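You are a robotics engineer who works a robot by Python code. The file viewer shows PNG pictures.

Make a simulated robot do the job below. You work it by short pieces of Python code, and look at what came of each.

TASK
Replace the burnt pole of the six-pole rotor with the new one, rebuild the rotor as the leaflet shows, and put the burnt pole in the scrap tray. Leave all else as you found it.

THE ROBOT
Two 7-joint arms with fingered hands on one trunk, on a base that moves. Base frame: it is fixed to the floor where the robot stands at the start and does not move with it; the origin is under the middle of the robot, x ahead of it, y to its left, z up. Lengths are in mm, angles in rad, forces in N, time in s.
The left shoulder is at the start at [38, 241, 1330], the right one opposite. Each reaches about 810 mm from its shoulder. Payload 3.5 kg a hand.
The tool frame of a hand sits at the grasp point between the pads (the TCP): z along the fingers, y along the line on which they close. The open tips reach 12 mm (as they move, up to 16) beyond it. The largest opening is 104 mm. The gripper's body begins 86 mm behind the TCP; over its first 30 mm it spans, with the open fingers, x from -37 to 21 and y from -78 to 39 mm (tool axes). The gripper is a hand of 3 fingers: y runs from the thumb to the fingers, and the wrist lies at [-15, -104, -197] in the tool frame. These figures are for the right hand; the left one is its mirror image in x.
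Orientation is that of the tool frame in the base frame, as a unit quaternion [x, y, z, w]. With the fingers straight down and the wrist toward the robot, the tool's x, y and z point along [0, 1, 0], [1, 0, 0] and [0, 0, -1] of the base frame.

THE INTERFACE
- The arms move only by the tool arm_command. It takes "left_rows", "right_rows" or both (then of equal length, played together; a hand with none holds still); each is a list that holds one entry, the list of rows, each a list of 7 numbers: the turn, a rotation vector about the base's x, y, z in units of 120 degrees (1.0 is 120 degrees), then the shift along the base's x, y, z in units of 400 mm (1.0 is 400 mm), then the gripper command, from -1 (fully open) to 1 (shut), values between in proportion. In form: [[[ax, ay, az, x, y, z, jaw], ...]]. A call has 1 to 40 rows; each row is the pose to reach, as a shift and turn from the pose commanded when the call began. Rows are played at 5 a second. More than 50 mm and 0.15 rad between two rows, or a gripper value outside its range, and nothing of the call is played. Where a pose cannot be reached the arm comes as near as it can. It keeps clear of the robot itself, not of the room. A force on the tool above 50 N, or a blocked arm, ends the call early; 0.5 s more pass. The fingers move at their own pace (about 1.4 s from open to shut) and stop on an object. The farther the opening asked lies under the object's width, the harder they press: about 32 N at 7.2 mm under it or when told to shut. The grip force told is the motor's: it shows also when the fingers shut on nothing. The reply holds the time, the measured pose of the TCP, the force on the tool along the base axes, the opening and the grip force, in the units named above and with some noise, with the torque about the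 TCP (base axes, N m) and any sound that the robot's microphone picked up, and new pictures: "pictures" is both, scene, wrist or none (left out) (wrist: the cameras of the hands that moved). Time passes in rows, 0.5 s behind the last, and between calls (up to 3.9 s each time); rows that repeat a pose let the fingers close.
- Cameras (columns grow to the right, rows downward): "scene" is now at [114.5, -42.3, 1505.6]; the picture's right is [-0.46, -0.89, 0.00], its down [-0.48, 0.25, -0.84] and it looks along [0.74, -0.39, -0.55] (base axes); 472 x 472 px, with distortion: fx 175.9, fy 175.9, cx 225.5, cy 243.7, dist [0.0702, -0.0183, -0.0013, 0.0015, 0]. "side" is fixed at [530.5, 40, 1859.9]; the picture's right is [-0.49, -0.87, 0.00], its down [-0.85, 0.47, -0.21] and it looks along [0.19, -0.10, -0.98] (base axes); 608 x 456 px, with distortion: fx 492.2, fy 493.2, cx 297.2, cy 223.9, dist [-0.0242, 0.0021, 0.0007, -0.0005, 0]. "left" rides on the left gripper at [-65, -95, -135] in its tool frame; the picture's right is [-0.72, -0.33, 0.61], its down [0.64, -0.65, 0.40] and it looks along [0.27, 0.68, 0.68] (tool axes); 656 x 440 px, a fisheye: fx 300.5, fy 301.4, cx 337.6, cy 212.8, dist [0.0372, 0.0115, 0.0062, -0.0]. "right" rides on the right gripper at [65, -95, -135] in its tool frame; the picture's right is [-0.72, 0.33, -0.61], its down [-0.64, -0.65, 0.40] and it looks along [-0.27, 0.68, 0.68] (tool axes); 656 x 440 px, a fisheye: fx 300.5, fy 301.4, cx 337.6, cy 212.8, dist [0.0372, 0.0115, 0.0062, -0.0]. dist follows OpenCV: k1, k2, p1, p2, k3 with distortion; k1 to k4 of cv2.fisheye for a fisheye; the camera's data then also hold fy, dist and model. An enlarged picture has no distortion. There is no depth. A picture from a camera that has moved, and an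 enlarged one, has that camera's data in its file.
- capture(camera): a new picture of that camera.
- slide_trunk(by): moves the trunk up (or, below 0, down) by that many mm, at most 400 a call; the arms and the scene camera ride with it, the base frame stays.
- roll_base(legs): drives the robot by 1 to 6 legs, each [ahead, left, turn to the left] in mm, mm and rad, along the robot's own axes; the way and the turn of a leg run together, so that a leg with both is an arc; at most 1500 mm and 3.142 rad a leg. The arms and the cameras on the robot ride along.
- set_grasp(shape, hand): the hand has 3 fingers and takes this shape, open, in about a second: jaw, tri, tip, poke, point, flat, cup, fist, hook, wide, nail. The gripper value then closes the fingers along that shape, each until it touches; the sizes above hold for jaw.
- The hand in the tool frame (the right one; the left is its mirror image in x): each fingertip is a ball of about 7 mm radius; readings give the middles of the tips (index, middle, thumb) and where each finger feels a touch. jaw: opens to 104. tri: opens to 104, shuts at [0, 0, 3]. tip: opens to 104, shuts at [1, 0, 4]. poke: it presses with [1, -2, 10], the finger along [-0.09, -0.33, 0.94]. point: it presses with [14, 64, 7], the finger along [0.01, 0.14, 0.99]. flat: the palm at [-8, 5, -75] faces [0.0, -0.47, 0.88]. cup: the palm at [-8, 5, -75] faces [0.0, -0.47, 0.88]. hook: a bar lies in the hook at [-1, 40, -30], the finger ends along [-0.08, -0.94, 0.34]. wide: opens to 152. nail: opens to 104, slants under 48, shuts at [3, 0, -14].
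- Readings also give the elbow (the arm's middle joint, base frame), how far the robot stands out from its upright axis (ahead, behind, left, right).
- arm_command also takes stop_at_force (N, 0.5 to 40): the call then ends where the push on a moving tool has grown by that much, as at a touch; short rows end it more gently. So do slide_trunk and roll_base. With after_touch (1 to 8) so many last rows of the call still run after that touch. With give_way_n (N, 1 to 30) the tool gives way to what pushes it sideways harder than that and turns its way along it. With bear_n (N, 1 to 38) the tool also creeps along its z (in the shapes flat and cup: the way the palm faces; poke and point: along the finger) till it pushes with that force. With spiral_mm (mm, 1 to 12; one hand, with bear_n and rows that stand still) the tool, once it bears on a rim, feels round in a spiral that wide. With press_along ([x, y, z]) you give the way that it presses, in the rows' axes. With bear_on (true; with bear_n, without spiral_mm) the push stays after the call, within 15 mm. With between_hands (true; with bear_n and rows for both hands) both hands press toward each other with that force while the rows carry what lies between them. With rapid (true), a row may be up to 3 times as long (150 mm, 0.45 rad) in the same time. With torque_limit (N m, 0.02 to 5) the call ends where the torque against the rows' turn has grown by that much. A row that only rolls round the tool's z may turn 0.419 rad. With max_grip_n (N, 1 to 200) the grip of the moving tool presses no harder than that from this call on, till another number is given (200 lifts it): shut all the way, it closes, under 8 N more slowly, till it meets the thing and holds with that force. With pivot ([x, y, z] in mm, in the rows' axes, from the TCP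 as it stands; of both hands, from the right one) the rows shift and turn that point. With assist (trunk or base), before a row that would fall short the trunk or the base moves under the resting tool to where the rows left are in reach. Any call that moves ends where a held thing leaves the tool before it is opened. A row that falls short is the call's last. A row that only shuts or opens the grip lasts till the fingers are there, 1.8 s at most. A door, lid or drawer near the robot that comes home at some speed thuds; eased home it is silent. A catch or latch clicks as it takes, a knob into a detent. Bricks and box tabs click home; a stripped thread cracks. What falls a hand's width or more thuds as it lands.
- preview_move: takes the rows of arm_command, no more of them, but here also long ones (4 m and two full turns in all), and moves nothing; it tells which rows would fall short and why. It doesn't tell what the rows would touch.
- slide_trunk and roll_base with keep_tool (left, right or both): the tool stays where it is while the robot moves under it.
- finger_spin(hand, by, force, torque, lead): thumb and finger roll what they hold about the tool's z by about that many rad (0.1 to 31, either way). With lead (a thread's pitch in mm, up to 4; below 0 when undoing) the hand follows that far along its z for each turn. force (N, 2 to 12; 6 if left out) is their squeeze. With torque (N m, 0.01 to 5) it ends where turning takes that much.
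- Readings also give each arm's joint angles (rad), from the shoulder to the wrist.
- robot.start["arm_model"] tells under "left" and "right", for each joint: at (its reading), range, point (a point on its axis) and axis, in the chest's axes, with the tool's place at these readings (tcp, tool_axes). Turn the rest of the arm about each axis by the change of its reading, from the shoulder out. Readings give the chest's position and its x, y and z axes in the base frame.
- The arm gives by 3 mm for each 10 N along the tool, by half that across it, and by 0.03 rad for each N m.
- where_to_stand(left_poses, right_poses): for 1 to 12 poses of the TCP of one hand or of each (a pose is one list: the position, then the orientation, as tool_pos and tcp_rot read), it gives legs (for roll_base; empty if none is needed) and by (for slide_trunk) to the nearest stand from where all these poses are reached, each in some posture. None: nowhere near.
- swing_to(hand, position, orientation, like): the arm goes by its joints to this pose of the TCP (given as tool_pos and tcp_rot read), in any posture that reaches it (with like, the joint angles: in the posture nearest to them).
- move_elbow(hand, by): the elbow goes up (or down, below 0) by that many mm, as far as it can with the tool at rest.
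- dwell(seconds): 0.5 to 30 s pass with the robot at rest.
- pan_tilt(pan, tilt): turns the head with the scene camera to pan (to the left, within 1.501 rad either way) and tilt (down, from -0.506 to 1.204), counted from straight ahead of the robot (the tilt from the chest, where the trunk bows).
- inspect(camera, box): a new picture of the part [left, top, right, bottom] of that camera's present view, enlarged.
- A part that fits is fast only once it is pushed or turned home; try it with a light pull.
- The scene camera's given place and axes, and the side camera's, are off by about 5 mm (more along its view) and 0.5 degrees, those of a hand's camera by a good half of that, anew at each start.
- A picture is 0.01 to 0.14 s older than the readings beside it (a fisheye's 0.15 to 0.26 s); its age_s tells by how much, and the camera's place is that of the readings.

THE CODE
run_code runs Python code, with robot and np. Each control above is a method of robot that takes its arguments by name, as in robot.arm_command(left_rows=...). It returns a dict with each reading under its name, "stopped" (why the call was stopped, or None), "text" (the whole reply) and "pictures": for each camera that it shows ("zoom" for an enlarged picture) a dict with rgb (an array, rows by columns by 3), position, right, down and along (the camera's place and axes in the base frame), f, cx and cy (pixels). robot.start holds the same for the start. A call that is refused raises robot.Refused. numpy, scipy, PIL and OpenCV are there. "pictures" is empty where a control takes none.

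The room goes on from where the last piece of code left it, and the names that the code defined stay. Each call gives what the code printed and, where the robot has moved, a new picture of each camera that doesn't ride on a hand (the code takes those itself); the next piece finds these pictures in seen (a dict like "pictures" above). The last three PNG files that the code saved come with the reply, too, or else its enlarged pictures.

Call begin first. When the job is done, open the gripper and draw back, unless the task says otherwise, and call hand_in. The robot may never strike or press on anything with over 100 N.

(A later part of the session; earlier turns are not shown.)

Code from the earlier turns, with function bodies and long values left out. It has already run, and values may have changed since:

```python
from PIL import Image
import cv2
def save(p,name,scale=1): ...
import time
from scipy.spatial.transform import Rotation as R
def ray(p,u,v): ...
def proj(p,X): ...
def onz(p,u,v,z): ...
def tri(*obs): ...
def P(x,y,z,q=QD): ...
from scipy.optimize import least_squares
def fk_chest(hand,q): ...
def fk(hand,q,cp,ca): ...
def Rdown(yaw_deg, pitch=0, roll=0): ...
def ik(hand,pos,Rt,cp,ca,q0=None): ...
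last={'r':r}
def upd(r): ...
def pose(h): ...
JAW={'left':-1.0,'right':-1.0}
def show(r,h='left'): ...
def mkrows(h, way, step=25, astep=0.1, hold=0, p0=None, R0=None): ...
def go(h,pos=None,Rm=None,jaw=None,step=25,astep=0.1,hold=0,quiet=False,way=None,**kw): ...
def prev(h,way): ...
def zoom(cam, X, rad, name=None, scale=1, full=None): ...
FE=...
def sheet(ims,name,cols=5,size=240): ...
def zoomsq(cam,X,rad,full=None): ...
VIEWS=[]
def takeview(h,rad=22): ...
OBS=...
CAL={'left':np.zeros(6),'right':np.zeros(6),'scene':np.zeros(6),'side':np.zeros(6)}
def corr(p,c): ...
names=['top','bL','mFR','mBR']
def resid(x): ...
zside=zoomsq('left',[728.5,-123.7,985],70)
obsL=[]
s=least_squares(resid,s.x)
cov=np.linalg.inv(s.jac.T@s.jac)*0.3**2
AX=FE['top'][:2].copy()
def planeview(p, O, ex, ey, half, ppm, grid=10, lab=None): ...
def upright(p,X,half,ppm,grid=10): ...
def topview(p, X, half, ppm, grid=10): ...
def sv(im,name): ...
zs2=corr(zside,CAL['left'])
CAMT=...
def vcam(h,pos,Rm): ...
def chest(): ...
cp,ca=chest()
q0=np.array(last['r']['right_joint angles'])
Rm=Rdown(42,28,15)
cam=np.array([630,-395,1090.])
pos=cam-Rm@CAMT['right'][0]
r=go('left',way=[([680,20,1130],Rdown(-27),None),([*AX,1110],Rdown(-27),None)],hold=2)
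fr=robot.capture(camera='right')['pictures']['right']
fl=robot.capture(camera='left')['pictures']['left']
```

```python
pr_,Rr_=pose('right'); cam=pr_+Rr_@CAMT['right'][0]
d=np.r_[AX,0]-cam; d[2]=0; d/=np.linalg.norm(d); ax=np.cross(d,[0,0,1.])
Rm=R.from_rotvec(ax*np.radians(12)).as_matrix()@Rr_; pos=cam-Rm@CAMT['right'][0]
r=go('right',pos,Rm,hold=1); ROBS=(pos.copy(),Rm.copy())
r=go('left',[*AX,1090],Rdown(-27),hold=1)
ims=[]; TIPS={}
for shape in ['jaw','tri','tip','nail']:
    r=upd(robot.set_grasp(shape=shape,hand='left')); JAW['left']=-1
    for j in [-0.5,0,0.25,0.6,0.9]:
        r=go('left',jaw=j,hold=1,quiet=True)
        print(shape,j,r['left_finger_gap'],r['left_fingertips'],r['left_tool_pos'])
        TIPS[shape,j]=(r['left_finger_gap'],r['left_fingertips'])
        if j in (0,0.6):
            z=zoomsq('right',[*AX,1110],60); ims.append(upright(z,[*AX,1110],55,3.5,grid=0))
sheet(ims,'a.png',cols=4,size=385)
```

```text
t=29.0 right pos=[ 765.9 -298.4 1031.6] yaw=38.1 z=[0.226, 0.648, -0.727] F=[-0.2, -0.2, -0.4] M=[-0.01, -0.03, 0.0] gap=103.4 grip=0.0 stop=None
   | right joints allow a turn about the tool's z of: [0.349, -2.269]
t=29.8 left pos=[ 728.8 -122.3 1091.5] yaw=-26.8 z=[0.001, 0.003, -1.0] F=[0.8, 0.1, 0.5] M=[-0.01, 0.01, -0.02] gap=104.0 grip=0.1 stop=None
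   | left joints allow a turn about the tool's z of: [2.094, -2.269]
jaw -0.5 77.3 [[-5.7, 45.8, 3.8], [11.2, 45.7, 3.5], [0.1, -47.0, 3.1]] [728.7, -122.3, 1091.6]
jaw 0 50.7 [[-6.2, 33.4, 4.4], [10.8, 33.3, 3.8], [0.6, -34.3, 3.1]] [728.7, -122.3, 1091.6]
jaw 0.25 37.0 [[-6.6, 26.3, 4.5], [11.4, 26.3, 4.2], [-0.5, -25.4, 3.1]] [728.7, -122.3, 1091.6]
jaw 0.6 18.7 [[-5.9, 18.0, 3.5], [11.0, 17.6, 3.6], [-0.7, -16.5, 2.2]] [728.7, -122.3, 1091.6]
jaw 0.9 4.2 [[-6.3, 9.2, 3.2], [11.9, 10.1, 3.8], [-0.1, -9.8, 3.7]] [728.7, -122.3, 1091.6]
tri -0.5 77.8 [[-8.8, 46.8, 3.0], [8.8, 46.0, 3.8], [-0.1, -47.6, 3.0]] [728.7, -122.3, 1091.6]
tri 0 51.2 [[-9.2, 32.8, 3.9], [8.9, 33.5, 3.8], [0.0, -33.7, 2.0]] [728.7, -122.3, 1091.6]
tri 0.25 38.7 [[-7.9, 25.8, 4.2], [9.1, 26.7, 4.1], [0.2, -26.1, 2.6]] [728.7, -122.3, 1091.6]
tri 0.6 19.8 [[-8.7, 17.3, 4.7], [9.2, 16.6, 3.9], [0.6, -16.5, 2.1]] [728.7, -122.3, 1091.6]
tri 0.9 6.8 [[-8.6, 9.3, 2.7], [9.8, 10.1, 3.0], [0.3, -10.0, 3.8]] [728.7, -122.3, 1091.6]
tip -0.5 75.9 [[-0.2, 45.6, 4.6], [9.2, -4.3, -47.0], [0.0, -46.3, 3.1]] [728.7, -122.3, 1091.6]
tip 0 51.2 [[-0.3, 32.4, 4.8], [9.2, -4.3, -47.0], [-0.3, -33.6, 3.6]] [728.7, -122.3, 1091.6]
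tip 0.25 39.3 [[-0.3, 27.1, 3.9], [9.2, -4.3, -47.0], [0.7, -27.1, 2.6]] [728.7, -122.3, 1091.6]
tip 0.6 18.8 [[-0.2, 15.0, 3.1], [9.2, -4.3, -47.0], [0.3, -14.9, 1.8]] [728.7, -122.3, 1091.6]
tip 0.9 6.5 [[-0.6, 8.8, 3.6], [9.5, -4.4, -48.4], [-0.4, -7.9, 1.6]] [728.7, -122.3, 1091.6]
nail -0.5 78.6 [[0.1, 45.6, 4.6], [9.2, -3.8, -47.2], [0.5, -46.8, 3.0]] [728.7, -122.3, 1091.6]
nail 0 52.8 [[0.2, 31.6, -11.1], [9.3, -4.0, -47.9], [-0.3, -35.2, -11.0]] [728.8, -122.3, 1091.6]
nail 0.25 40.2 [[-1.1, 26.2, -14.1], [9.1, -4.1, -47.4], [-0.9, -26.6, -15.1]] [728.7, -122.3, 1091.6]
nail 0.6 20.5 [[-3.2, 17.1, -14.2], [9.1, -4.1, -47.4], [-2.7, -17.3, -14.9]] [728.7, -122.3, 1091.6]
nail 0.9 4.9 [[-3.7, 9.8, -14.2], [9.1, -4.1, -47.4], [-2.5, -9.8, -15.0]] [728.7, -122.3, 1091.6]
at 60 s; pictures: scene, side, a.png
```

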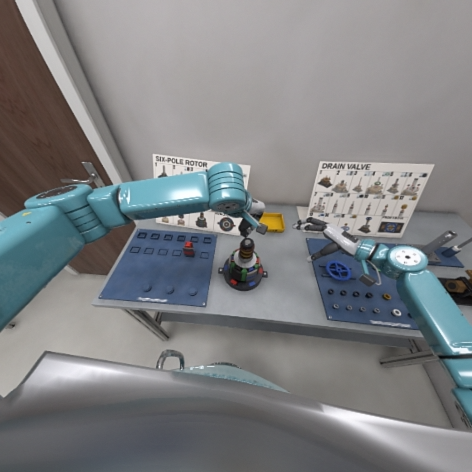

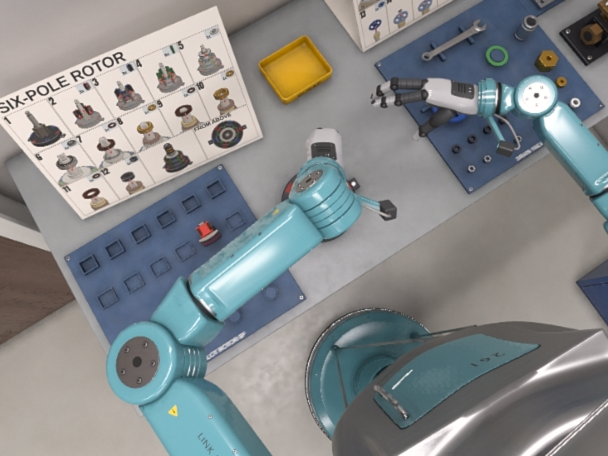

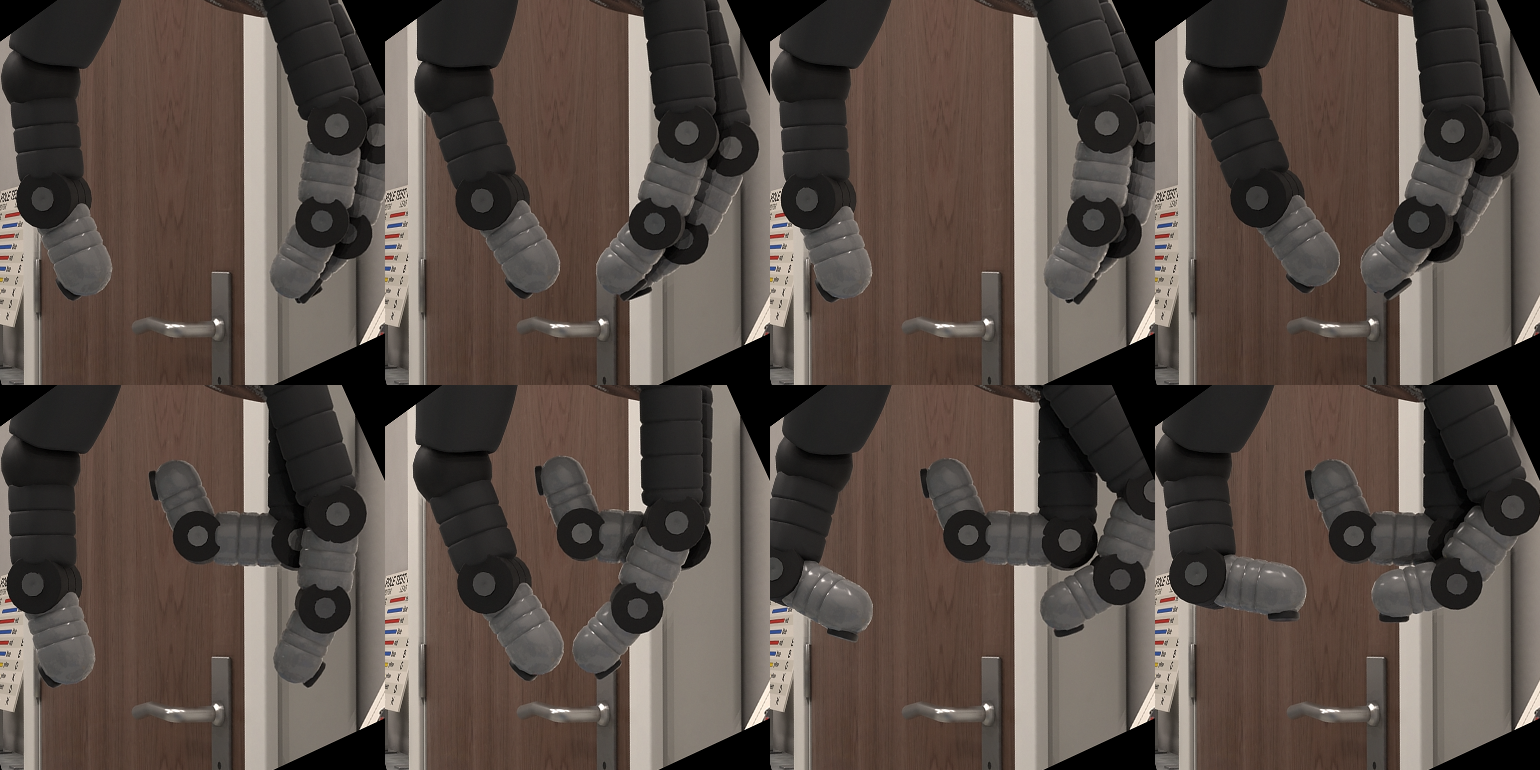

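```python
r=go('left',jaw=-1,hold=1,quiet=True)
r=upd(robot.set_grasp(shape='tri',hand='left')); JAW['left']=-1
FE['bR']=np.r_[2*AX-FE['bL'][:2],FE['bL'][2]]
n0=len(VIEWS)
takeview('right')
go('right',[760,-330,1080],Rdown(35,10,5),hold=2); takeview('right')
go('right',[750,-300,1060],Rdown(65,25,0),hold=2); takeview('right')
go('right',ROBS[0],ROBS[1],hold=2); takeview('right')
ims=[(z['rgb'] if z is not None else np.zeros((10,10,3))) for v in VIEWS[n0:] for z in v['z'].values()]
sheet(ims,'a.png'); print(n0)
```

```text
t=70.9 right pos=[ 761.3 -331.3 1080.3] yaw=35.2 z=[0.094, 0.175, -0.98] F=[-0.38, -0.29, 0.09] M=[0.0, 0.0, 0.0] gap=103.8 grip=0.1 stop=None
   | right joints allow a turn about the tool's z of: [2.793, -2.967]
t=75.6 right pos=[ 749.3 -297.3 1060.2] yaw=64.7 z=[0.176, 0.385, -0.906] F=[0.39, -0.13, -0.11] M=[0.01, 0.02, -0.04] gap=103.8 grip=0.0 stop=None
   | right joints allow a turn about the tool's z of: [3.316, -2.443]
t=80.2 right pos=[ 769.2 -300.8 1030.5] yaw=38.1 z=[0.221, 0.647, -0.729] F=[0.16, -0.36, -0.11] M=[-0.03, 0.01, 0.01] gap=103.8 grip=0.0 stop=None
   | right joints allow a turn about the tool's z of: [0.349, -2.269]
8
at 83 s; pictures: scene, side, a.png
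```

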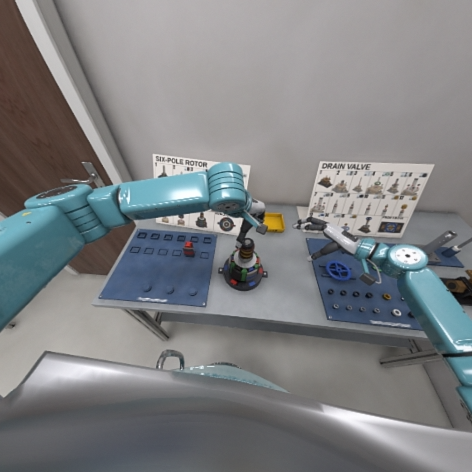

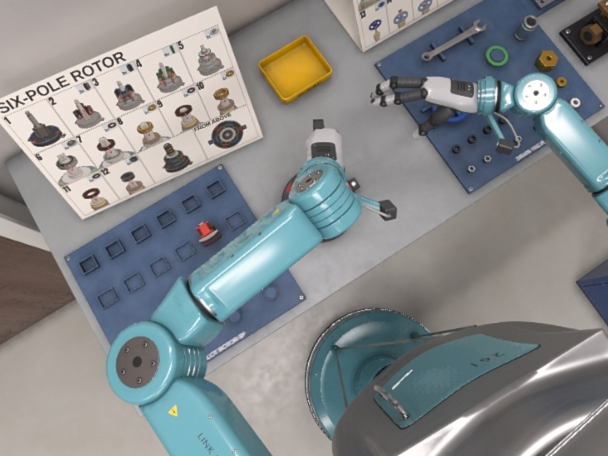

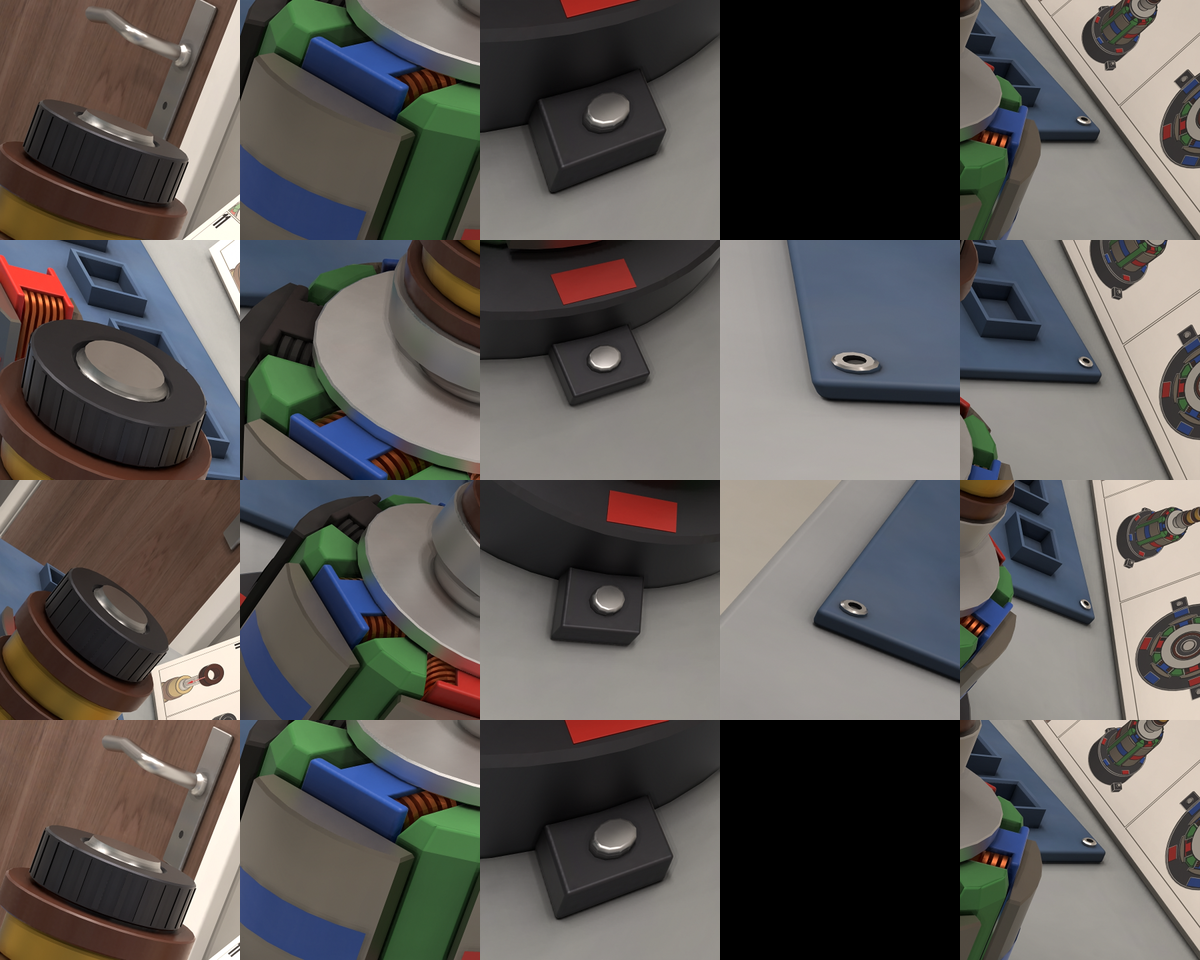

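```python
OBR={8:dict(top=(117,123),bR=(128,110),mBR=(124,120)),
9:dict(top=(124,124),bR=(125,117),mFR=(135,120),mBR=(126,121)),
10:dict(top=(122,127),bR=(129,119),mFR=(134,127),mBR=(126,124)),
11:dict(top=(123,128),bR=(135,118),mBR=(129,122))}
obsR=[]
for i,d in OBR.items():
    for k,(u,v) in d.items():
        z=VIEWS[i]['z'][k]; sc=max(z['rgb'].shape[:2])/240
        obsR.append((k,z,u*sc-0.5,v*sc-0.5,i))
def residR(c):
    out=[]
    for k,z,u,v,i in obsR:
        o,d=ray(corr(z,c),u,v); w=FE[k]-o; out+=list(w-d*(w@d))
    return np.r_[out,c[:3]/0.005*0.3,c[3:]/3*0.3]
sR=least_squares(residR,np.zeros(6)); print(np.degrees(sR.x[:3]),sR.x[3:]); print(np.linalg.norm(sR.fun[:-6].reshape(-1,3),axis=1))
CAL['right']=sR.x.copy()
def look(cam,X,rad):
    z=zoomsq(cam,X,rad)
    return None if z is None else corr(z,CAL[cam])
def fine(h,pos,Rm,tol=0.3,atol=0.004,n=4,verbose=False,**kw):
    for i in range(n):
        p,Rn=pose(h); e=np.array(pos)-p; a=R.from_matrix(Rm@Rn.T).as_rotvec()
        if verbose: print('  err',e,a*1000)
        if np.linalg.norm(e)<tol and np.linalg.norm(a)<atol: break
        r=go(h,pos,Rm,quiet=True,**kw)
        if r['stopped']: break
    p,Rn=pose(h); return np.array(pos)-p
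r=go('left',[*AX,1075],Rdown(-27),jaw=-0.2)
print(fine('left',[*AX,1075],Rdown(-27),verbose=True,n=6))
```

```text
[ 0.06 -0.53 -0.05] [ 2.03 -0.45  1.93]
[1.84 1.26 1.16 0.91 1.02 1.84 0.95 1.49 1.3  0.96 1.36 0.56 1.94 1.69]
t=85.5 left pos=[ 726.6 -124.1 1076.3] yaw=-27.2 z=[-0.0, -0.007, -1.0] F=[-0.7, 0.1, 0.6] M=[-0.02, 0.0, 0.02] gap=71.7 grip=0.1 stop=None
   | left joints allow a turn about the tool's z of: [2.094, -2.269]
  err [ 2.    0.52 -1.3 ] [ 7.21 -0.28  2.93]
  err [-1.6  -0.48  1.6 ] [-1.7  -1.04  3.97]
  err [ 0.2   1.72 -1.7 ] [-1.71 -1.05 -5.98]
  err [ 1.2  -0.28  1.4 ] [-2.75  0.66  5.68]
  err [-0.5  -1.78 -0.4 ] [-1.71 -1.05 -1.52]
  err [-0.1   1.02  0.1 ] [ 5.5  -1.32 -5.98]
[ 0.4  -1.08  0.4 ]
at 89 s; pictures: scene, side
```

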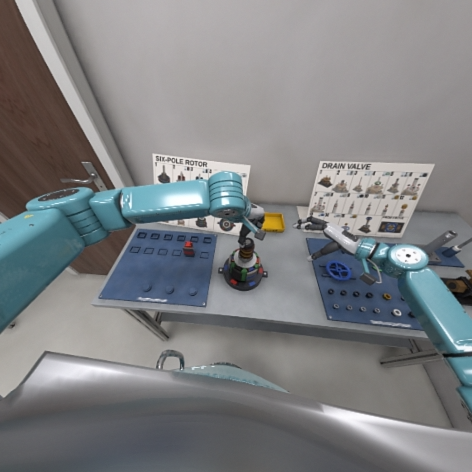

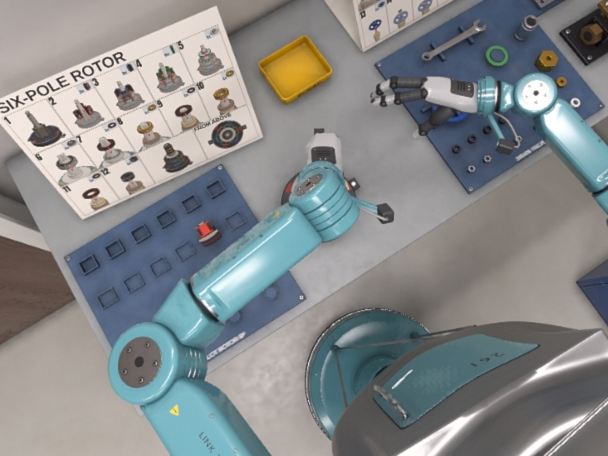

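```python
names2=['top','bL','mFR','mBR','bR']
def residJ(x):
    P=dict(zip(names2,x[12:].reshape(-1,3))); out=[]
    for c,ob in ((x[:6],obsL),(x[6:12],obsR)):
        for k,z,u,v,i in ob:
            o,d=ray(corr(z,c),u,v); w=P[k]-o; out+=list(w-d*(w@d))
    return np.r_[out,x[:3]/0.005*0.3,x[3:6]/3*0.3,x[6:9]/0.005*0.3,x[9:12]/3*0.3]
sJ=least_squares(residJ,np.r_[CAL['left'],CAL['right'],np.concatenate([FE[k] for k in names2])])
x=sJ.x; print(np.degrees(x[:3]),x[3:6],np.degrees(x[6:9]),x[9:12]); print(x[12:].reshape(-1,3)); print(np.linalg.norm(sJ.fun[:-12].reshape(-1,3),axis=1))
def rel(h,d=(0,0,0),rv=(0,0,0),n=1,hold=0,jaw=None,**kw):
    j=JAW[h] if jaw is None else jaw
    rows=[[float(a) for a in list(np.array(rv)*i/n/np.radians(120))+list(np.array(d)*i/n/400)+[j]] for i in range(1,n+1)]
    rows+=[rows[-1]]*hold
    r=upd(robot.arm_command(**{h+'_rows':[rows]},**kw)); JAW[h]=j
    return r
tot=np.zeros(3); p0=pose('left')[0]
for d in [(0,0,0),(0,0,0),(.5,0,0),(.5,0,0),(.5,0,0),(.5,0,0),(-.5,0,0),(-.5,0,0),(-.5,0,0),(-.5,0,0),(0,0,3),(0,0,-3),(0,0,3),(0,0,-3),(0,0,20),(0,0,-20)]:
    r=rel('left',d); tot+=d; print(tot,pose('left')[0]-p0-tot,r['left_tcp_rot'])
```

```text
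[-0.2  -0.01 -0.11] [-1.66 -3.5  -4.49] [ 0.06 -0.52 -0.14] [ 1.71 -1.72  3.63]
[[ 728.57 -123.12 1047.65]
 [ 722.96  -35.09  858.91]
 [ 577.87    0.36  858.3 ]
 [ 901.44   21.9   859.12]
 [ 735.64 -210.97  860.4 ]]
[0.47 0.24 0.32 0.91 0.7  0.75 0.89 0.66 0.31 0.55 0.62 0.55 0.15 0.45 0.34 0.47 0.53 0.43 0.27 0.35 0.65 0.84 1.17 0.55 0.27 0.48 0.69 0.3  1.34 1.02 1.37
 0.62 0.67 0.92 0.82 1.2  0.47 1.05 0.67 0.47 1.7  1.53]
[0. 0. 0.] [ 0.6 -0.8 -0.8] [0.854, 0.52, 0.0, -0.001]
[0. 0. 0.] [ 0.6 -0.9 -0.7] [0.854, 0.52, 0.001, -0.002]
[0.5 0.  0. ] [ 0.  -0.9 -0.7] [0.854, 0.52, 0.001, -0.002]
[1. 0. 0.] [0.9 0.3 1.2] [0.854, 0.521, 0.0, -0.002]
[1.5 0.  0. ] [0.4 0.2 1.3] [0.854, 0.521, 0.0, -0.002]
[2. 0. 0.] [ 2.4 -0.6  0.6] [0.854, 0.521, 0.0, -0.002]
[1.5 0.  0. ] [ 2.9 -0.7  0.8] [0.854, 0.521, 0.0, -0.001]
[1. 0. 0.] [ 1.4 -1.3 -0.4] [0.854, 0.521, 0.0, -0.001]
[0.5 0.  0. ] [ 0.8 -0.8  0.2] [0.854, 0.521, 0.0, -0.001]
[0. 0. 0.] [ 1.3 -0.7  0. ] [0.854, 0.521, 0.0, -0.001]
[0. 0. 3.] [ 0.6 -0.9 -1.1] [0.854, 0.521, 0.0, -0.001]
[0. 0. 0.] [ 1.9 -1.   0.4] [0.854, 0.521, 0.0, -0.001]
[0. 0. 3.] [ 0.8 -1.   0. ] [0.854, 0.521, 0.0, -0.001]
[0. 0. 0.] [ 2.9 -1.1  0.1] [0.853, 0.522, 0.001, -0.001]
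[ 0.  0. 20.] [ 1.7 -0.5  0.4] [0.854, 0.52, -0.001, -0.001]
[0. 0. 0.] [ 0.9 -1.5  0.9] [0.854, 0.52, -0.001, -0.001]
at 97 s; pictures: scene, side
```

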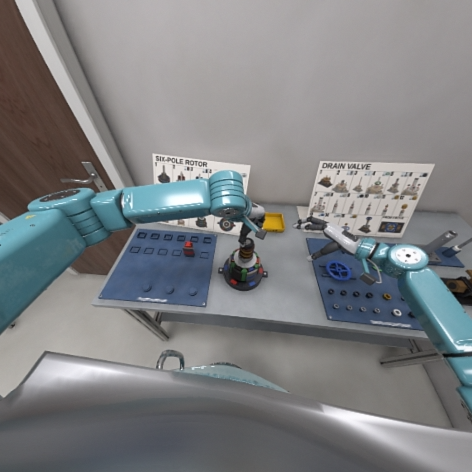

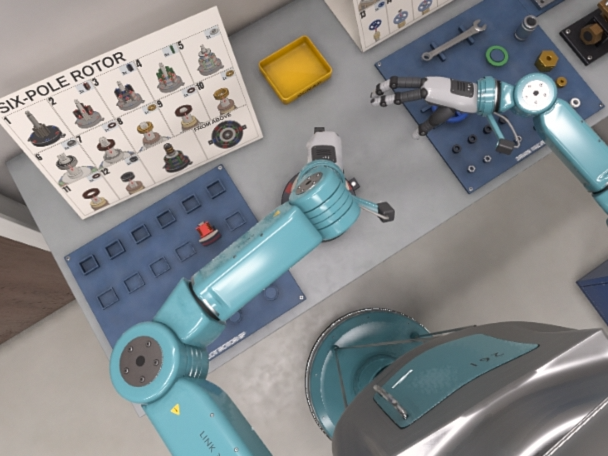

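```python
CAL['left']=x[:6].copy(); CAL['right']=x[6:12].copy()
for k,X in zip(names2,x[12:].reshape(-1,3)): FE[k]=X.copy()
AX=np.array([728.6,-123.3])
CMD={'left':(p0+np.array([1.3,-0.8,0.1]),pose('left')[1]),'right':pose('right')}
def blend(h,pos,Rm,g):
    p,Rn=pose(h); CMD[h]=(pos+g*(p-pos),R.from_rotvec(g*R.from_matrix(Rn@Rm.T).as_rotvec()).as_matrix()@Rm)
def sync(h): CMD[h]=pose(h)
def go(h,pos=None,Rm=None,jaw=None,step=25,astep=0.1,hold=0,quiet=False,way=None,g=0.25,**kw):
    if way is None: way=[(pos,Rm,jaw)]
    p0,R0=CMD[h]
    rows=mkrows(h,way,step,astep,hold,p0,R0)
    assert len(rows)<=40,len(rows)
    r=upd(robot.arm_command(**{h+'_rows':[rows]},**kw)); JAW[h]=rows[-1][6]
    l=np.array(rows[-1]); tp=p0+l[3:6]*400; tR=R.from_rotvec(l[:3]*np.radians(120)).as_matrix()@R0
    if r['stopped'] or 'bear_n' in kw or 'give_way_n' in kw or np.linalg.norm(pose(h)[0]-tp)>8: sync(h)
    else: blend(h,tp,tR,g)
    if not quiet or r['stopped']: show(r,h)
    return r
def show(r,h='left'):
    p=np.array(r[h+'_tool_pos']); Rm=R.from_quat(r[h+'_tcp_rot']).as_matrix()
    yaw=np.degrees(np.arctan2(Rm[1,1],Rm[0,1]))
    print(f"t={r['t']} {h} pos={p} yaw={yaw:.1f} z={np.round(Rm[:2,2],3).tolist()} F={r.get(h+'_mean force',r[h+'_force'])} M={r[h+'_moment']} gap={r[h+'_finger_gap']} grip={r[h+'_grip_force']} stop={r['stopped']}")
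    std=('tool_pos','tcp_rot','force','mean force','moment','finger_gap','grip_force','shape','fingertips','joint angles','elbow')
    known=tuple(s+'_'+k+':' for s in ('left','right') for k in std)+('t:','trunk travel','robot x','stands out','chest ','head pan','left joints allow','right joints allow')
    for l in r['text'].split('\n'):
        if not l.startswith(known): print('   |',l)
def jawfor(gap): return float(np.clip(1-gap/52.,-1,1))
def tips(h='left'):
    p,Rm=pose(h); return p+np.array(last['r'][h+'_fingertips'])@Rm.T
def two(X,rad=45,ppm=7,name='a.png',cams=('right','left'),grid=10):
    ims=[]
    for c in cams:
        z=look(c,X,rad*1.25)
        if z is None: z=corr(robot.capture(camera=c)['pictures'][c],CAL[c])
        ims.append(upright(z,X,rad,ppm,grid))
    sv(np.concatenate(ims,1),name)
r=go('left',[*AX,1075],Rdown(-70),jaw=jawfor(56))
r=go('left',[*AX,1043.5],step=8,stop_at_force=5,hold=2)
print(tips()); two([*AX,1045])
```

```text
t=98.6 left pos=[ 729.4 -123.9 1075.6] yaw=-69.7 z=[0.009, -0.003] F=[0.4, 0.0, -0.3] M=[-0.02, 0.03, 0.0] gap=56.3 grip=0.1 stop=None
t=100.4 left pos=[ 728.  -122.  1043.4] yaw=-69.6 z=[0.007, -0.003] F=[-0.1, -0.21, 0.23] M=[-0.01, 0.0, 0.04] gap=56.3 grip=0.1 stop=None
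[[ 731.81 -157.73 1039.53]
 [ 748.85 -151.61 1039.22]
 [ 715.95  -87.55 1040.72]]
at 100 s; pictures: scene, side, a.png
```

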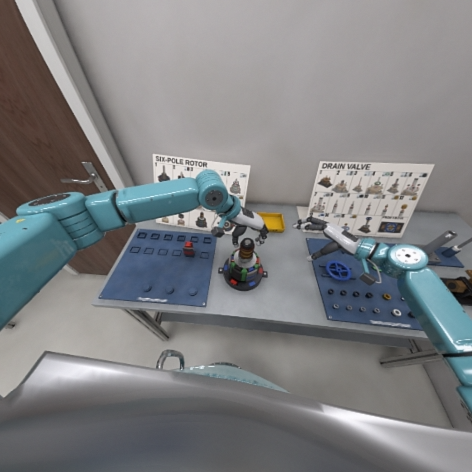

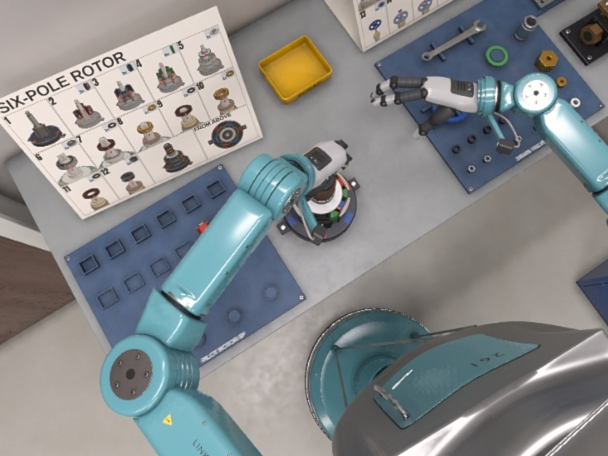

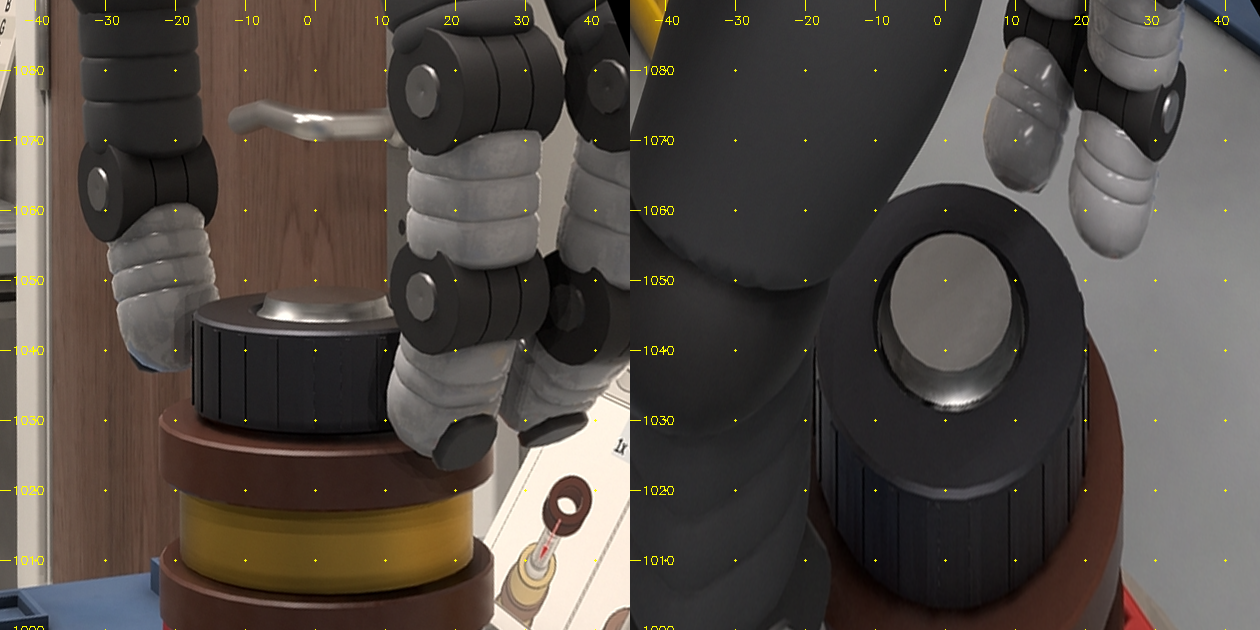

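```python
r=go('left',jaw=1,hold=3,g=0,max_grip_n=32); print(tips(),r['left_fingertips'])
def circ(T,rr):
    # centre from the three tips, ring radius rr
    rad=np.array([6.7,6.7,8.0])+rr
    s_=least_squares(lambda c:np.linalg.norm(T[:,:2]-c[:2],axis=1)-rad-c[2],[T[:,0].mean(),T[:,1].mean(),0]); return s_.x
print(circ(tips(),19.2))
for yaw in (-66,-62,-56,-48):
    r=go('left',None,Rdown(yaw),astep=0.03,hold=2,g=0,torque_limit=1.5)
    if r['stopped']: break
two([*AX,1045])
```

```text
t=102.6 left pos=[ 727.5 -122.1 1043.3] yaw=-69.6 z=[0.009, -0.003] F=[-0.17, -0.15, 0.06] M=[0.0, 0.0, -0.11] gap=25.0 grip=31.9 stop=None
   | left_touch: [[-7.0, 16.8, 3.9], [9.1, 17.9, 2.6], [0.4, -17.7, 2.6]]
[[ 726.23 -145.   1039.25]
 [ 744.15 -139.29 1040.49]
 [ 719.61 -101.68 1040.88]] [[-9.2, 21.0, 4.1], [9.6, 21.9, 3.0], [-0.3, -21.9, 2.3]]
[ 729.12 -123.08   -3.79]
t=103.7 left pos=[ 726.9 -123.7 1042.7] yaw=-66.5 z=[0.001, -0.006] F=[-0.91, 0.03, -0.32] M=[-0.02, 0.02, -0.13] gap=24.8 grip=32.0 stop=None
   | left_touch: [[-6.8, 16.8, 4.4], [9.1, 17.6, 2.8], [0.6, -18.5, 3.0]]
t=105.0 left pos=[ 726.4 -124.2 1042.8] yaw=-62.6 z=[-0.002, -0.0] F=[-2.53, -1.07, 0.22] M=[-0.02, 0.0, -0.25] gap=23.9 grip=32.3 stop=None
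   | left_touch: [[-6.5, 16.3, 3.8], [8.8, 18.4, 4.1], [3.2, -19.3, 3.4]]
t=106.3 left pos=[ 726.5 -125.1 1042.3] yaw=-56.6 z=[-0.0, -0.006] F=[-1.9, -2.36, -0.03] M=[-0.02, -0.04, -0.36] gap=23.9 grip=32.0 stop=None
   | left_touch: [[-7.2, 15.7, 4.9], [9.4, 17.9, 4.1], [2.2, -19.1, 2.6]]
t=108.2 left pos=[ 728.1 -123.4 1044.4] yaw=-48.2 z=[-0.0, -0.004] F=[2.01, -0.59, -0.49] M=[0.02, -0.01, -0.01] gap=23.9 grip=28.7 stop=None
   | left_touch: [[-6.2, 16.7, 4.3], [7.9, 17.4, 4.3], [-2.0, -19.2, 3.4]]
at 108 s; pictures: scene, side, a.png
```

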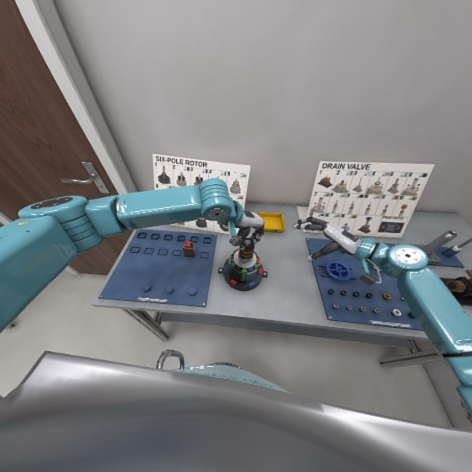

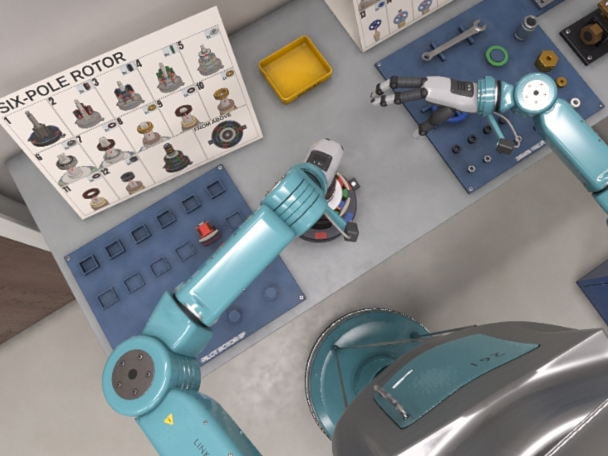

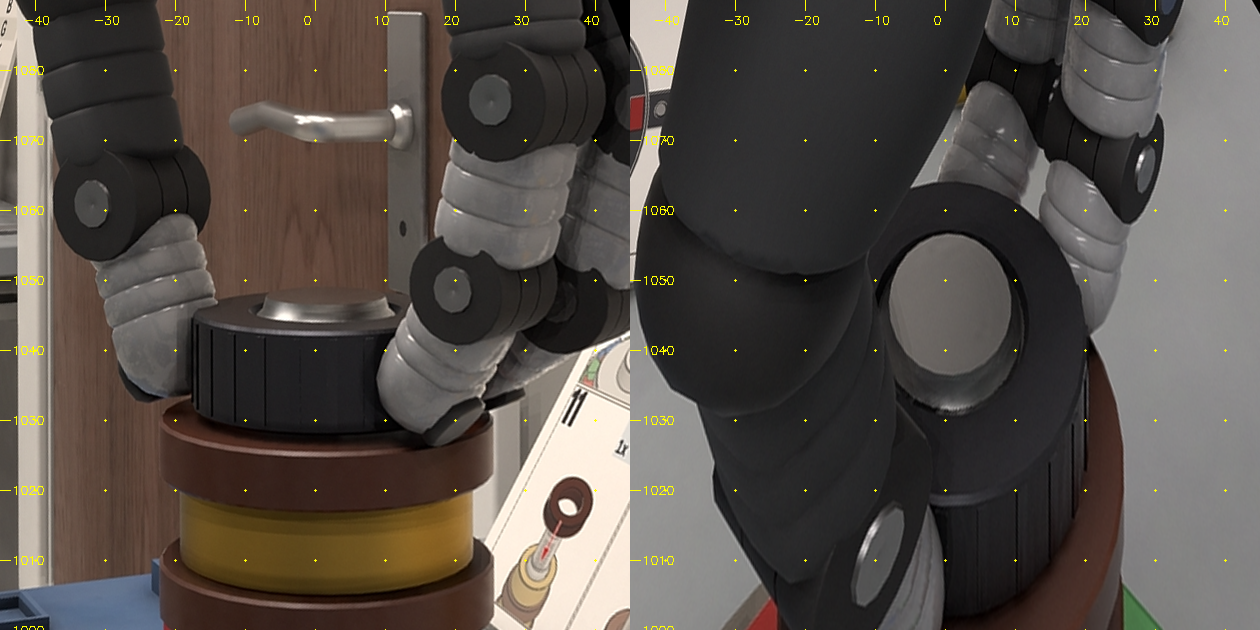

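```python
AX=np.array([728.8,-123.2])
TURN=22.0
def stroke(z0,dz,y0,y1,grip=12,first=False,**kw):
    global TURN
    if not first:
        go('left',[*AX,z0],Rdown(y0),astep=0.14,quiet=True,hold=1)
        go('left',jaw=1,hold=1,g=0,max_grip_n=grip,quiet=True)
    r=go('left',[*AX,z0+dz],Rdown(y1),astep=0.1,hold=2,g=0,**kw)
    TURN+=y1-y0
    return r
go('left',jaw=1,g=0,max_grip_n=12,quiet=True)
stroke(1043.5,0.5,-48,20,first=True,torque_limit=0.5)
z=1044
for i in range(3):
    go('left',jaw=jawfor(54),g=0,quiet=True)
    stroke(z,0.7,-80,20,torque_limit=0.5); z+=0.7
go('left',jaw=jawfor(54),g=0,quiet=True)
go('left',None,Rdown(-27),astep=0.14,hold=1)
print(TURN); two([*AX,1045])
```

```text
t=111.8 left pos=[ 728.8 -124.1 1044.3] yaw=20.1 z=[0.009, -0.004] F=[3.54, -2.41, 0.06] M=[-0.02, -0.04, -0.02] gap=30.0 grip=12.1 stop=None
   | left_touch: [[-7.3, 16.9, 5.1], [7.1, 18.3, 3.7], [0.0, -19.2, 3.2]]
t=122.7 left pos=[ 728.5 -122.5 1044.6] yaw=20.2 z=[0.003, 0.0] F=[2.73, -1.58, -0.24] M=[-0.02, -0.02, -0.06] gap=27.6 grip=11.7 stop=None
   | left_touch: [[-7.1, 16.6, 4.0], [6.9, 16.9, 3.9], [-0.8, -18.3, 2.8]]
t=133.1 left pos=[ 728.4 -123.  1045.7] yaw=20.5 z=[0.001, 0.002] F=[3.78, -3.55, 0.33] M=[0.01, -0.04, 0.0] gap=29.6 grip=12.3 stop=None
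   | left_touch: [[-8.1, 17.6, 3.7], [7.6, 17.4, 3.4], [0.5, -17.2, 4.1]]
t=144.1 left pos=[ 727.7 -123.5 1046.8] yaw=20.0 z=[-0.003, 0.002] F=[0.46, -1.12, 0.32] M=[0.03, -0.03, -0.04] gap=29.0 grip=8.1 stop=None
   | left_touch: [[-6.6, 19.0, 3.9], [7.0, 17.7, 3.8], [-0.5, -18.1, 3.5]]
t=147.5 left pos=[ 728.3 -123.  1045.5] yaw=-27.1 z=[0.003, 0.002] F=[0.2, 0.3, 0.3] M=[0.03, -0.03, 0.01] gap=54.5 grip=0.1 stop=None
390.0
at 147 s; pictures: scene, side, a.png
```

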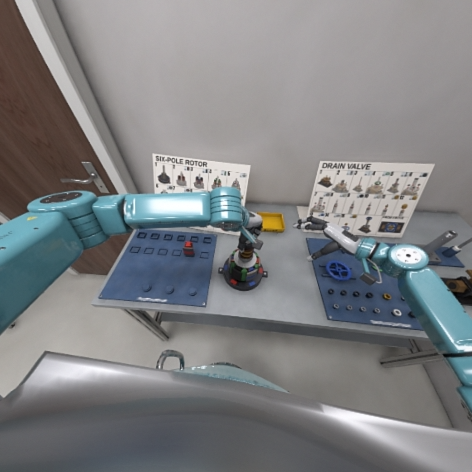

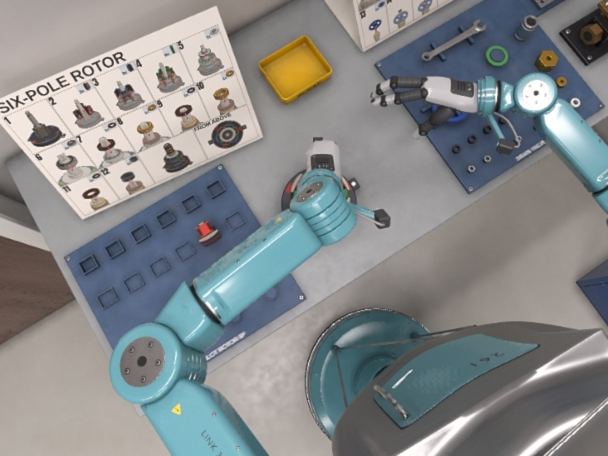

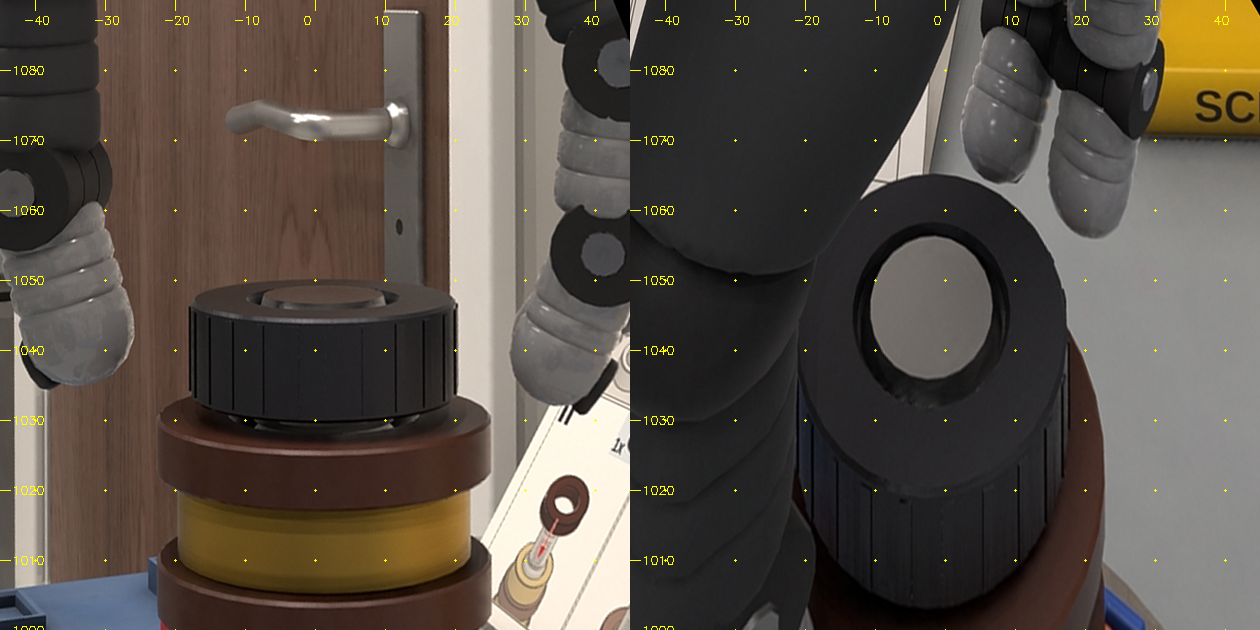

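```python
t0=time.time()
z=1045.5
for i in range(10):
    r=stroke(z,0.6,-85,20,grip=14); z+=0.58
    go('left',jaw=jawfor(52),g=0,quiet=True)
go('left',None,Rdown(-27),astep=0.14,hold=1)
print(TURN,z,time.time()-t0); two([*AX,1045])
```

```text
t=155.8 left pos=[ 729.4 -122.6 1046.7] yaw=20.1 z=[0.004, 0.002] F=[2.93, -2.5, 0.1] M=[-0.03, 0.03, -0.04] gap=31.9 grip=13.4 stop=None
   | left_touch: [[-7.2, 18.2, 4.1], [8.5, 17.9, 4.0], [0.1, -19.0, 2.4]]
t=167.3 left pos=[ 730.  -123.1 1047.4] yaw=20.2 z=[-0.0, -0.007] F=[3.18, -2.72, -0.16] M=[0.05, -0.04, -0.06] gap=30.0 grip=13.7 stop=None
   | left_touch: [[-6.6, 17.8, 4.2], [7.2, 17.9, 4.7], [-0.1, -19.0, 3.4]]
t=178.9 left pos=[ 728.6 -123.9 1048.2] yaw=20.2 z=[0.002, -0.004] F=[2.93, -2.94, -0.06] M=[0.01, -0.05, -0.05] gap=28.1 grip=13.5 stop=None
   | left_touch: [[-8.0, 16.0, 4.2], [7.3, 18.6, 3.6], [0.0, -19.2, 3.6]]
t=189.8 left pos=[ 730.6 -123.8 1046.9] yaw=20.5 z=[0.004, -0.005] F=[2.41, -2.37, 0.02] M=[-0.01, -0.01, -0.08] gap=29.3 grip=14.4 stop=None
   | left_touch: [[-8.1, 16.2, 4.2], [6.5, 17.4, 4.6], [-0.6, -18.6, 3.4]]
t=200.7 left pos=[ 729.4 -123.9 1049.2] yaw=20.2 z=[0.002, -0.001] F=[2.82, -1.76, 0.0] M=[0.0, -0.03, -0.02] gap=30.2 grip=13.9 stop=None
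   | left_touch: [[-7.7, 16.7, 4.1], [7.2, 16.2, 3.9], [-1.3, -19.0, 2.9]]
t=211.4 left pos=[ 730.1 -122.3 1048.4] yaw=20.0 z=[-0.002, -0.003] F=[1.88, 1.04, 0.25] M=[0.0, -0.05, -0.04] gap=30.2 grip=14.0 stop=None
   | left_touch: [[-7.2, 17.8, 5.1], [7.9, 17.1, 4.0], [-1.7, -19.4, 2.9]]
t=221.9 left pos=[ 729.5 -124.  1049.5] yaw=20.5 z=[0.001, -0.006] F=[2.51, 0.46, 0.21] M=[-0.04, -0.04, -0.04] gap=31.4 grip=14.0 stop=None
   | left_touch: [[-8.3, 17.4, 3.9], [5.8, 18.7, 4.4], [-1.6, -17.3, 2.9]]
t=232.4 left pos=[ 729.1 -123.4 1049.6] yaw=20.4 z=[-0.002, 0.001] F=[2.71, -0.88, 0.41] M=[0.02, -0.06, 0.01] gap=28.5 grip=13.7 stop=None
   | left_touch: [[-6.7, 16.8, 3.8], [6.3, 16.8, 4.3], [-0.6, -19.8, 2.5]]
t=243.2 left pos=[ 729.2 -123.6 1050.4] yaw=20.4 z=[-0.001, -0.004] F=[2.54, -2.87, -0.14] M=[0.02, 0.0, -0.03] gap=30.4 grip=14.2 stop=None
   | left_touch: [[-7.5, 17.6, 4.0], [8.2, 18.1, 3.6], [-0.2, -18.5, 3.2]]
t=253.8 left pos=[ 730.3 -123.1 1049.8] yaw=20.1 z=[0.0, -0.003] F=[2.24, 0.67, -0.28] M=[0.02, -0.01, -0.05] gap=30.1 grip=14.4 stop=None
   | left_touch: [[-7.8, 17.1, 4.1], [7.2, 17.3, 4.0], [0.4, -18.9, 3.0]]
t=257.1 left pos=[ 728.  -122.8 1051.8] yaw=-27.1 z=[-0.004, -0.0] F=[0.8, 1.5, 0.0] M=[-0.05, 0.02, -0.01] gap=51.1 grip=0.0 stop=None
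1440.0 1051.2999999999993 97.44359636306763
at 257 s; pictures: scene, side, a.png
```

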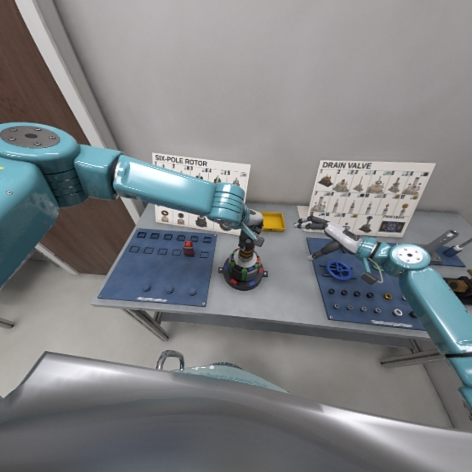

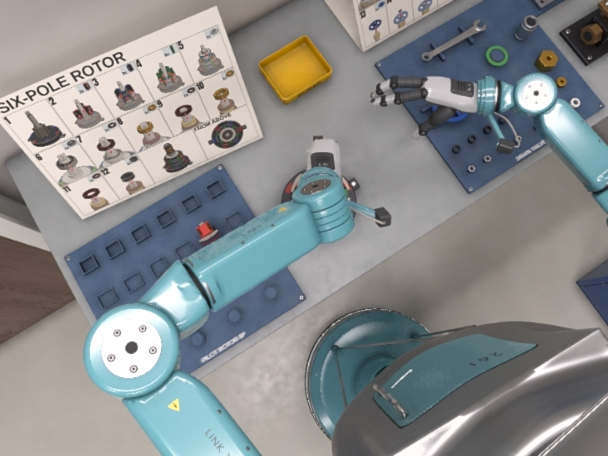

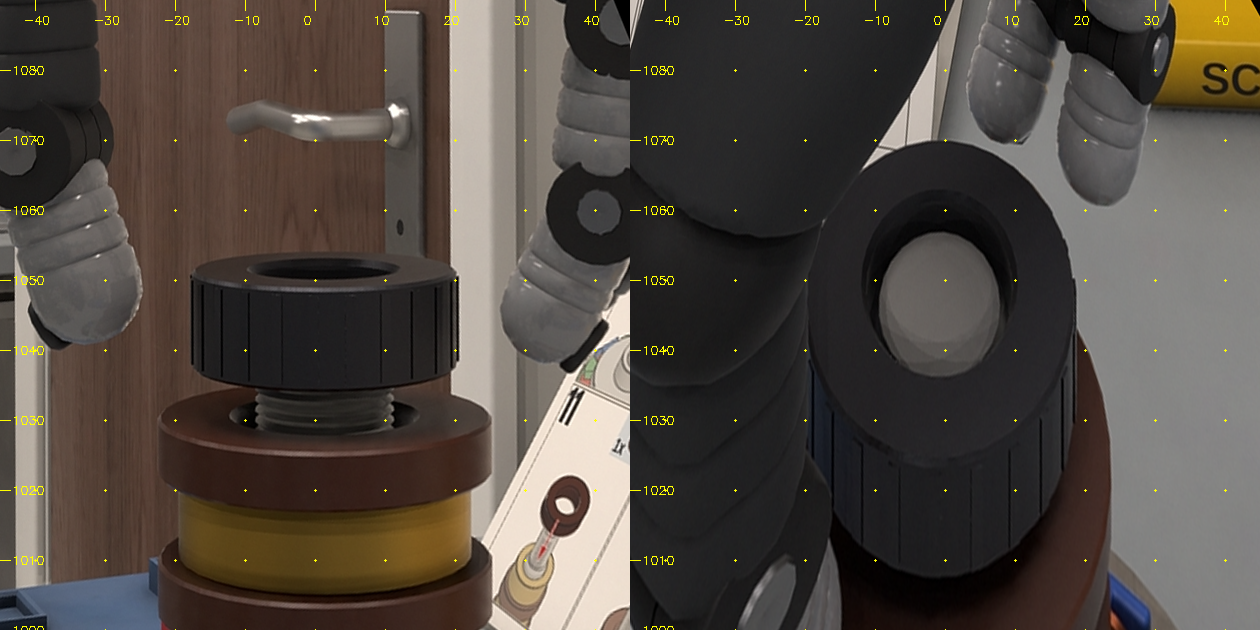

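```python
zb=1037.3
def undo(n):
    global zb
    for i in range(n):
        z=zb+11
        r=stroke(z,0.45,-85,20,grip=14,quiet=True); zb+=0.44
        f0=r['left_mean force'][2]
        r=go('left',[*AX,z+4.5],hold=3,g=0,quiet=True)
        f1=r['left_mean force'][2]
        print(TURN,round(zb,1),'pull',f0,f1,r['left_tool_pos'],r['left_fingertips'][2],r['stopped'],[l for l in r['text'].split('\n') if 'sound' in l or 'hear' in l])
        if f1-f0>-1.0: print('free?'); return True
        go('left',[*AX,z+0.45],g=0,quiet=True)
        go('left',jaw=jawfor(52),g=0,quiet=True)
    return False
free=undo(6)
print(last['r']['left_joint angles']); two([*AX,1045])
```

```text
1545.0 1037.7 pull -0.09 -1.19 [728.2, -124.1, 1051.3] [-0.5, -24.6, 3.0] None []
1650.0 1038.2 pull 0.29 -0.96 [728.7, -122.6, 1052.4] [-0.9, -23.9, 3.9] None []
1755.0 1038.6 pull 0.31 -1.24 [728.9, -122.9, 1050.2] [0.5, -23.9, 3.5] None []
1860.0 1039.1 pull -0.57 -2.27 [729.4, -123.0, 1054.0] [-1.3, -23.4, 3.1] None []
1965.0 1039.5 pull 0.64 -1.37 [728.9, -122.8, 1053.7] [-1.0, -23.1, 3.4] None []
2070.0 1039.9 pull 0.22 -1.41 [728.4, -122.9, 1053.9] [-0.8, -24.2, 2.8] None []
[1.7, 0.037, -1.958, 1.627, 1.028, -1.454, 2.063]
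at 328 s; pictures: scene, side, a.png
```

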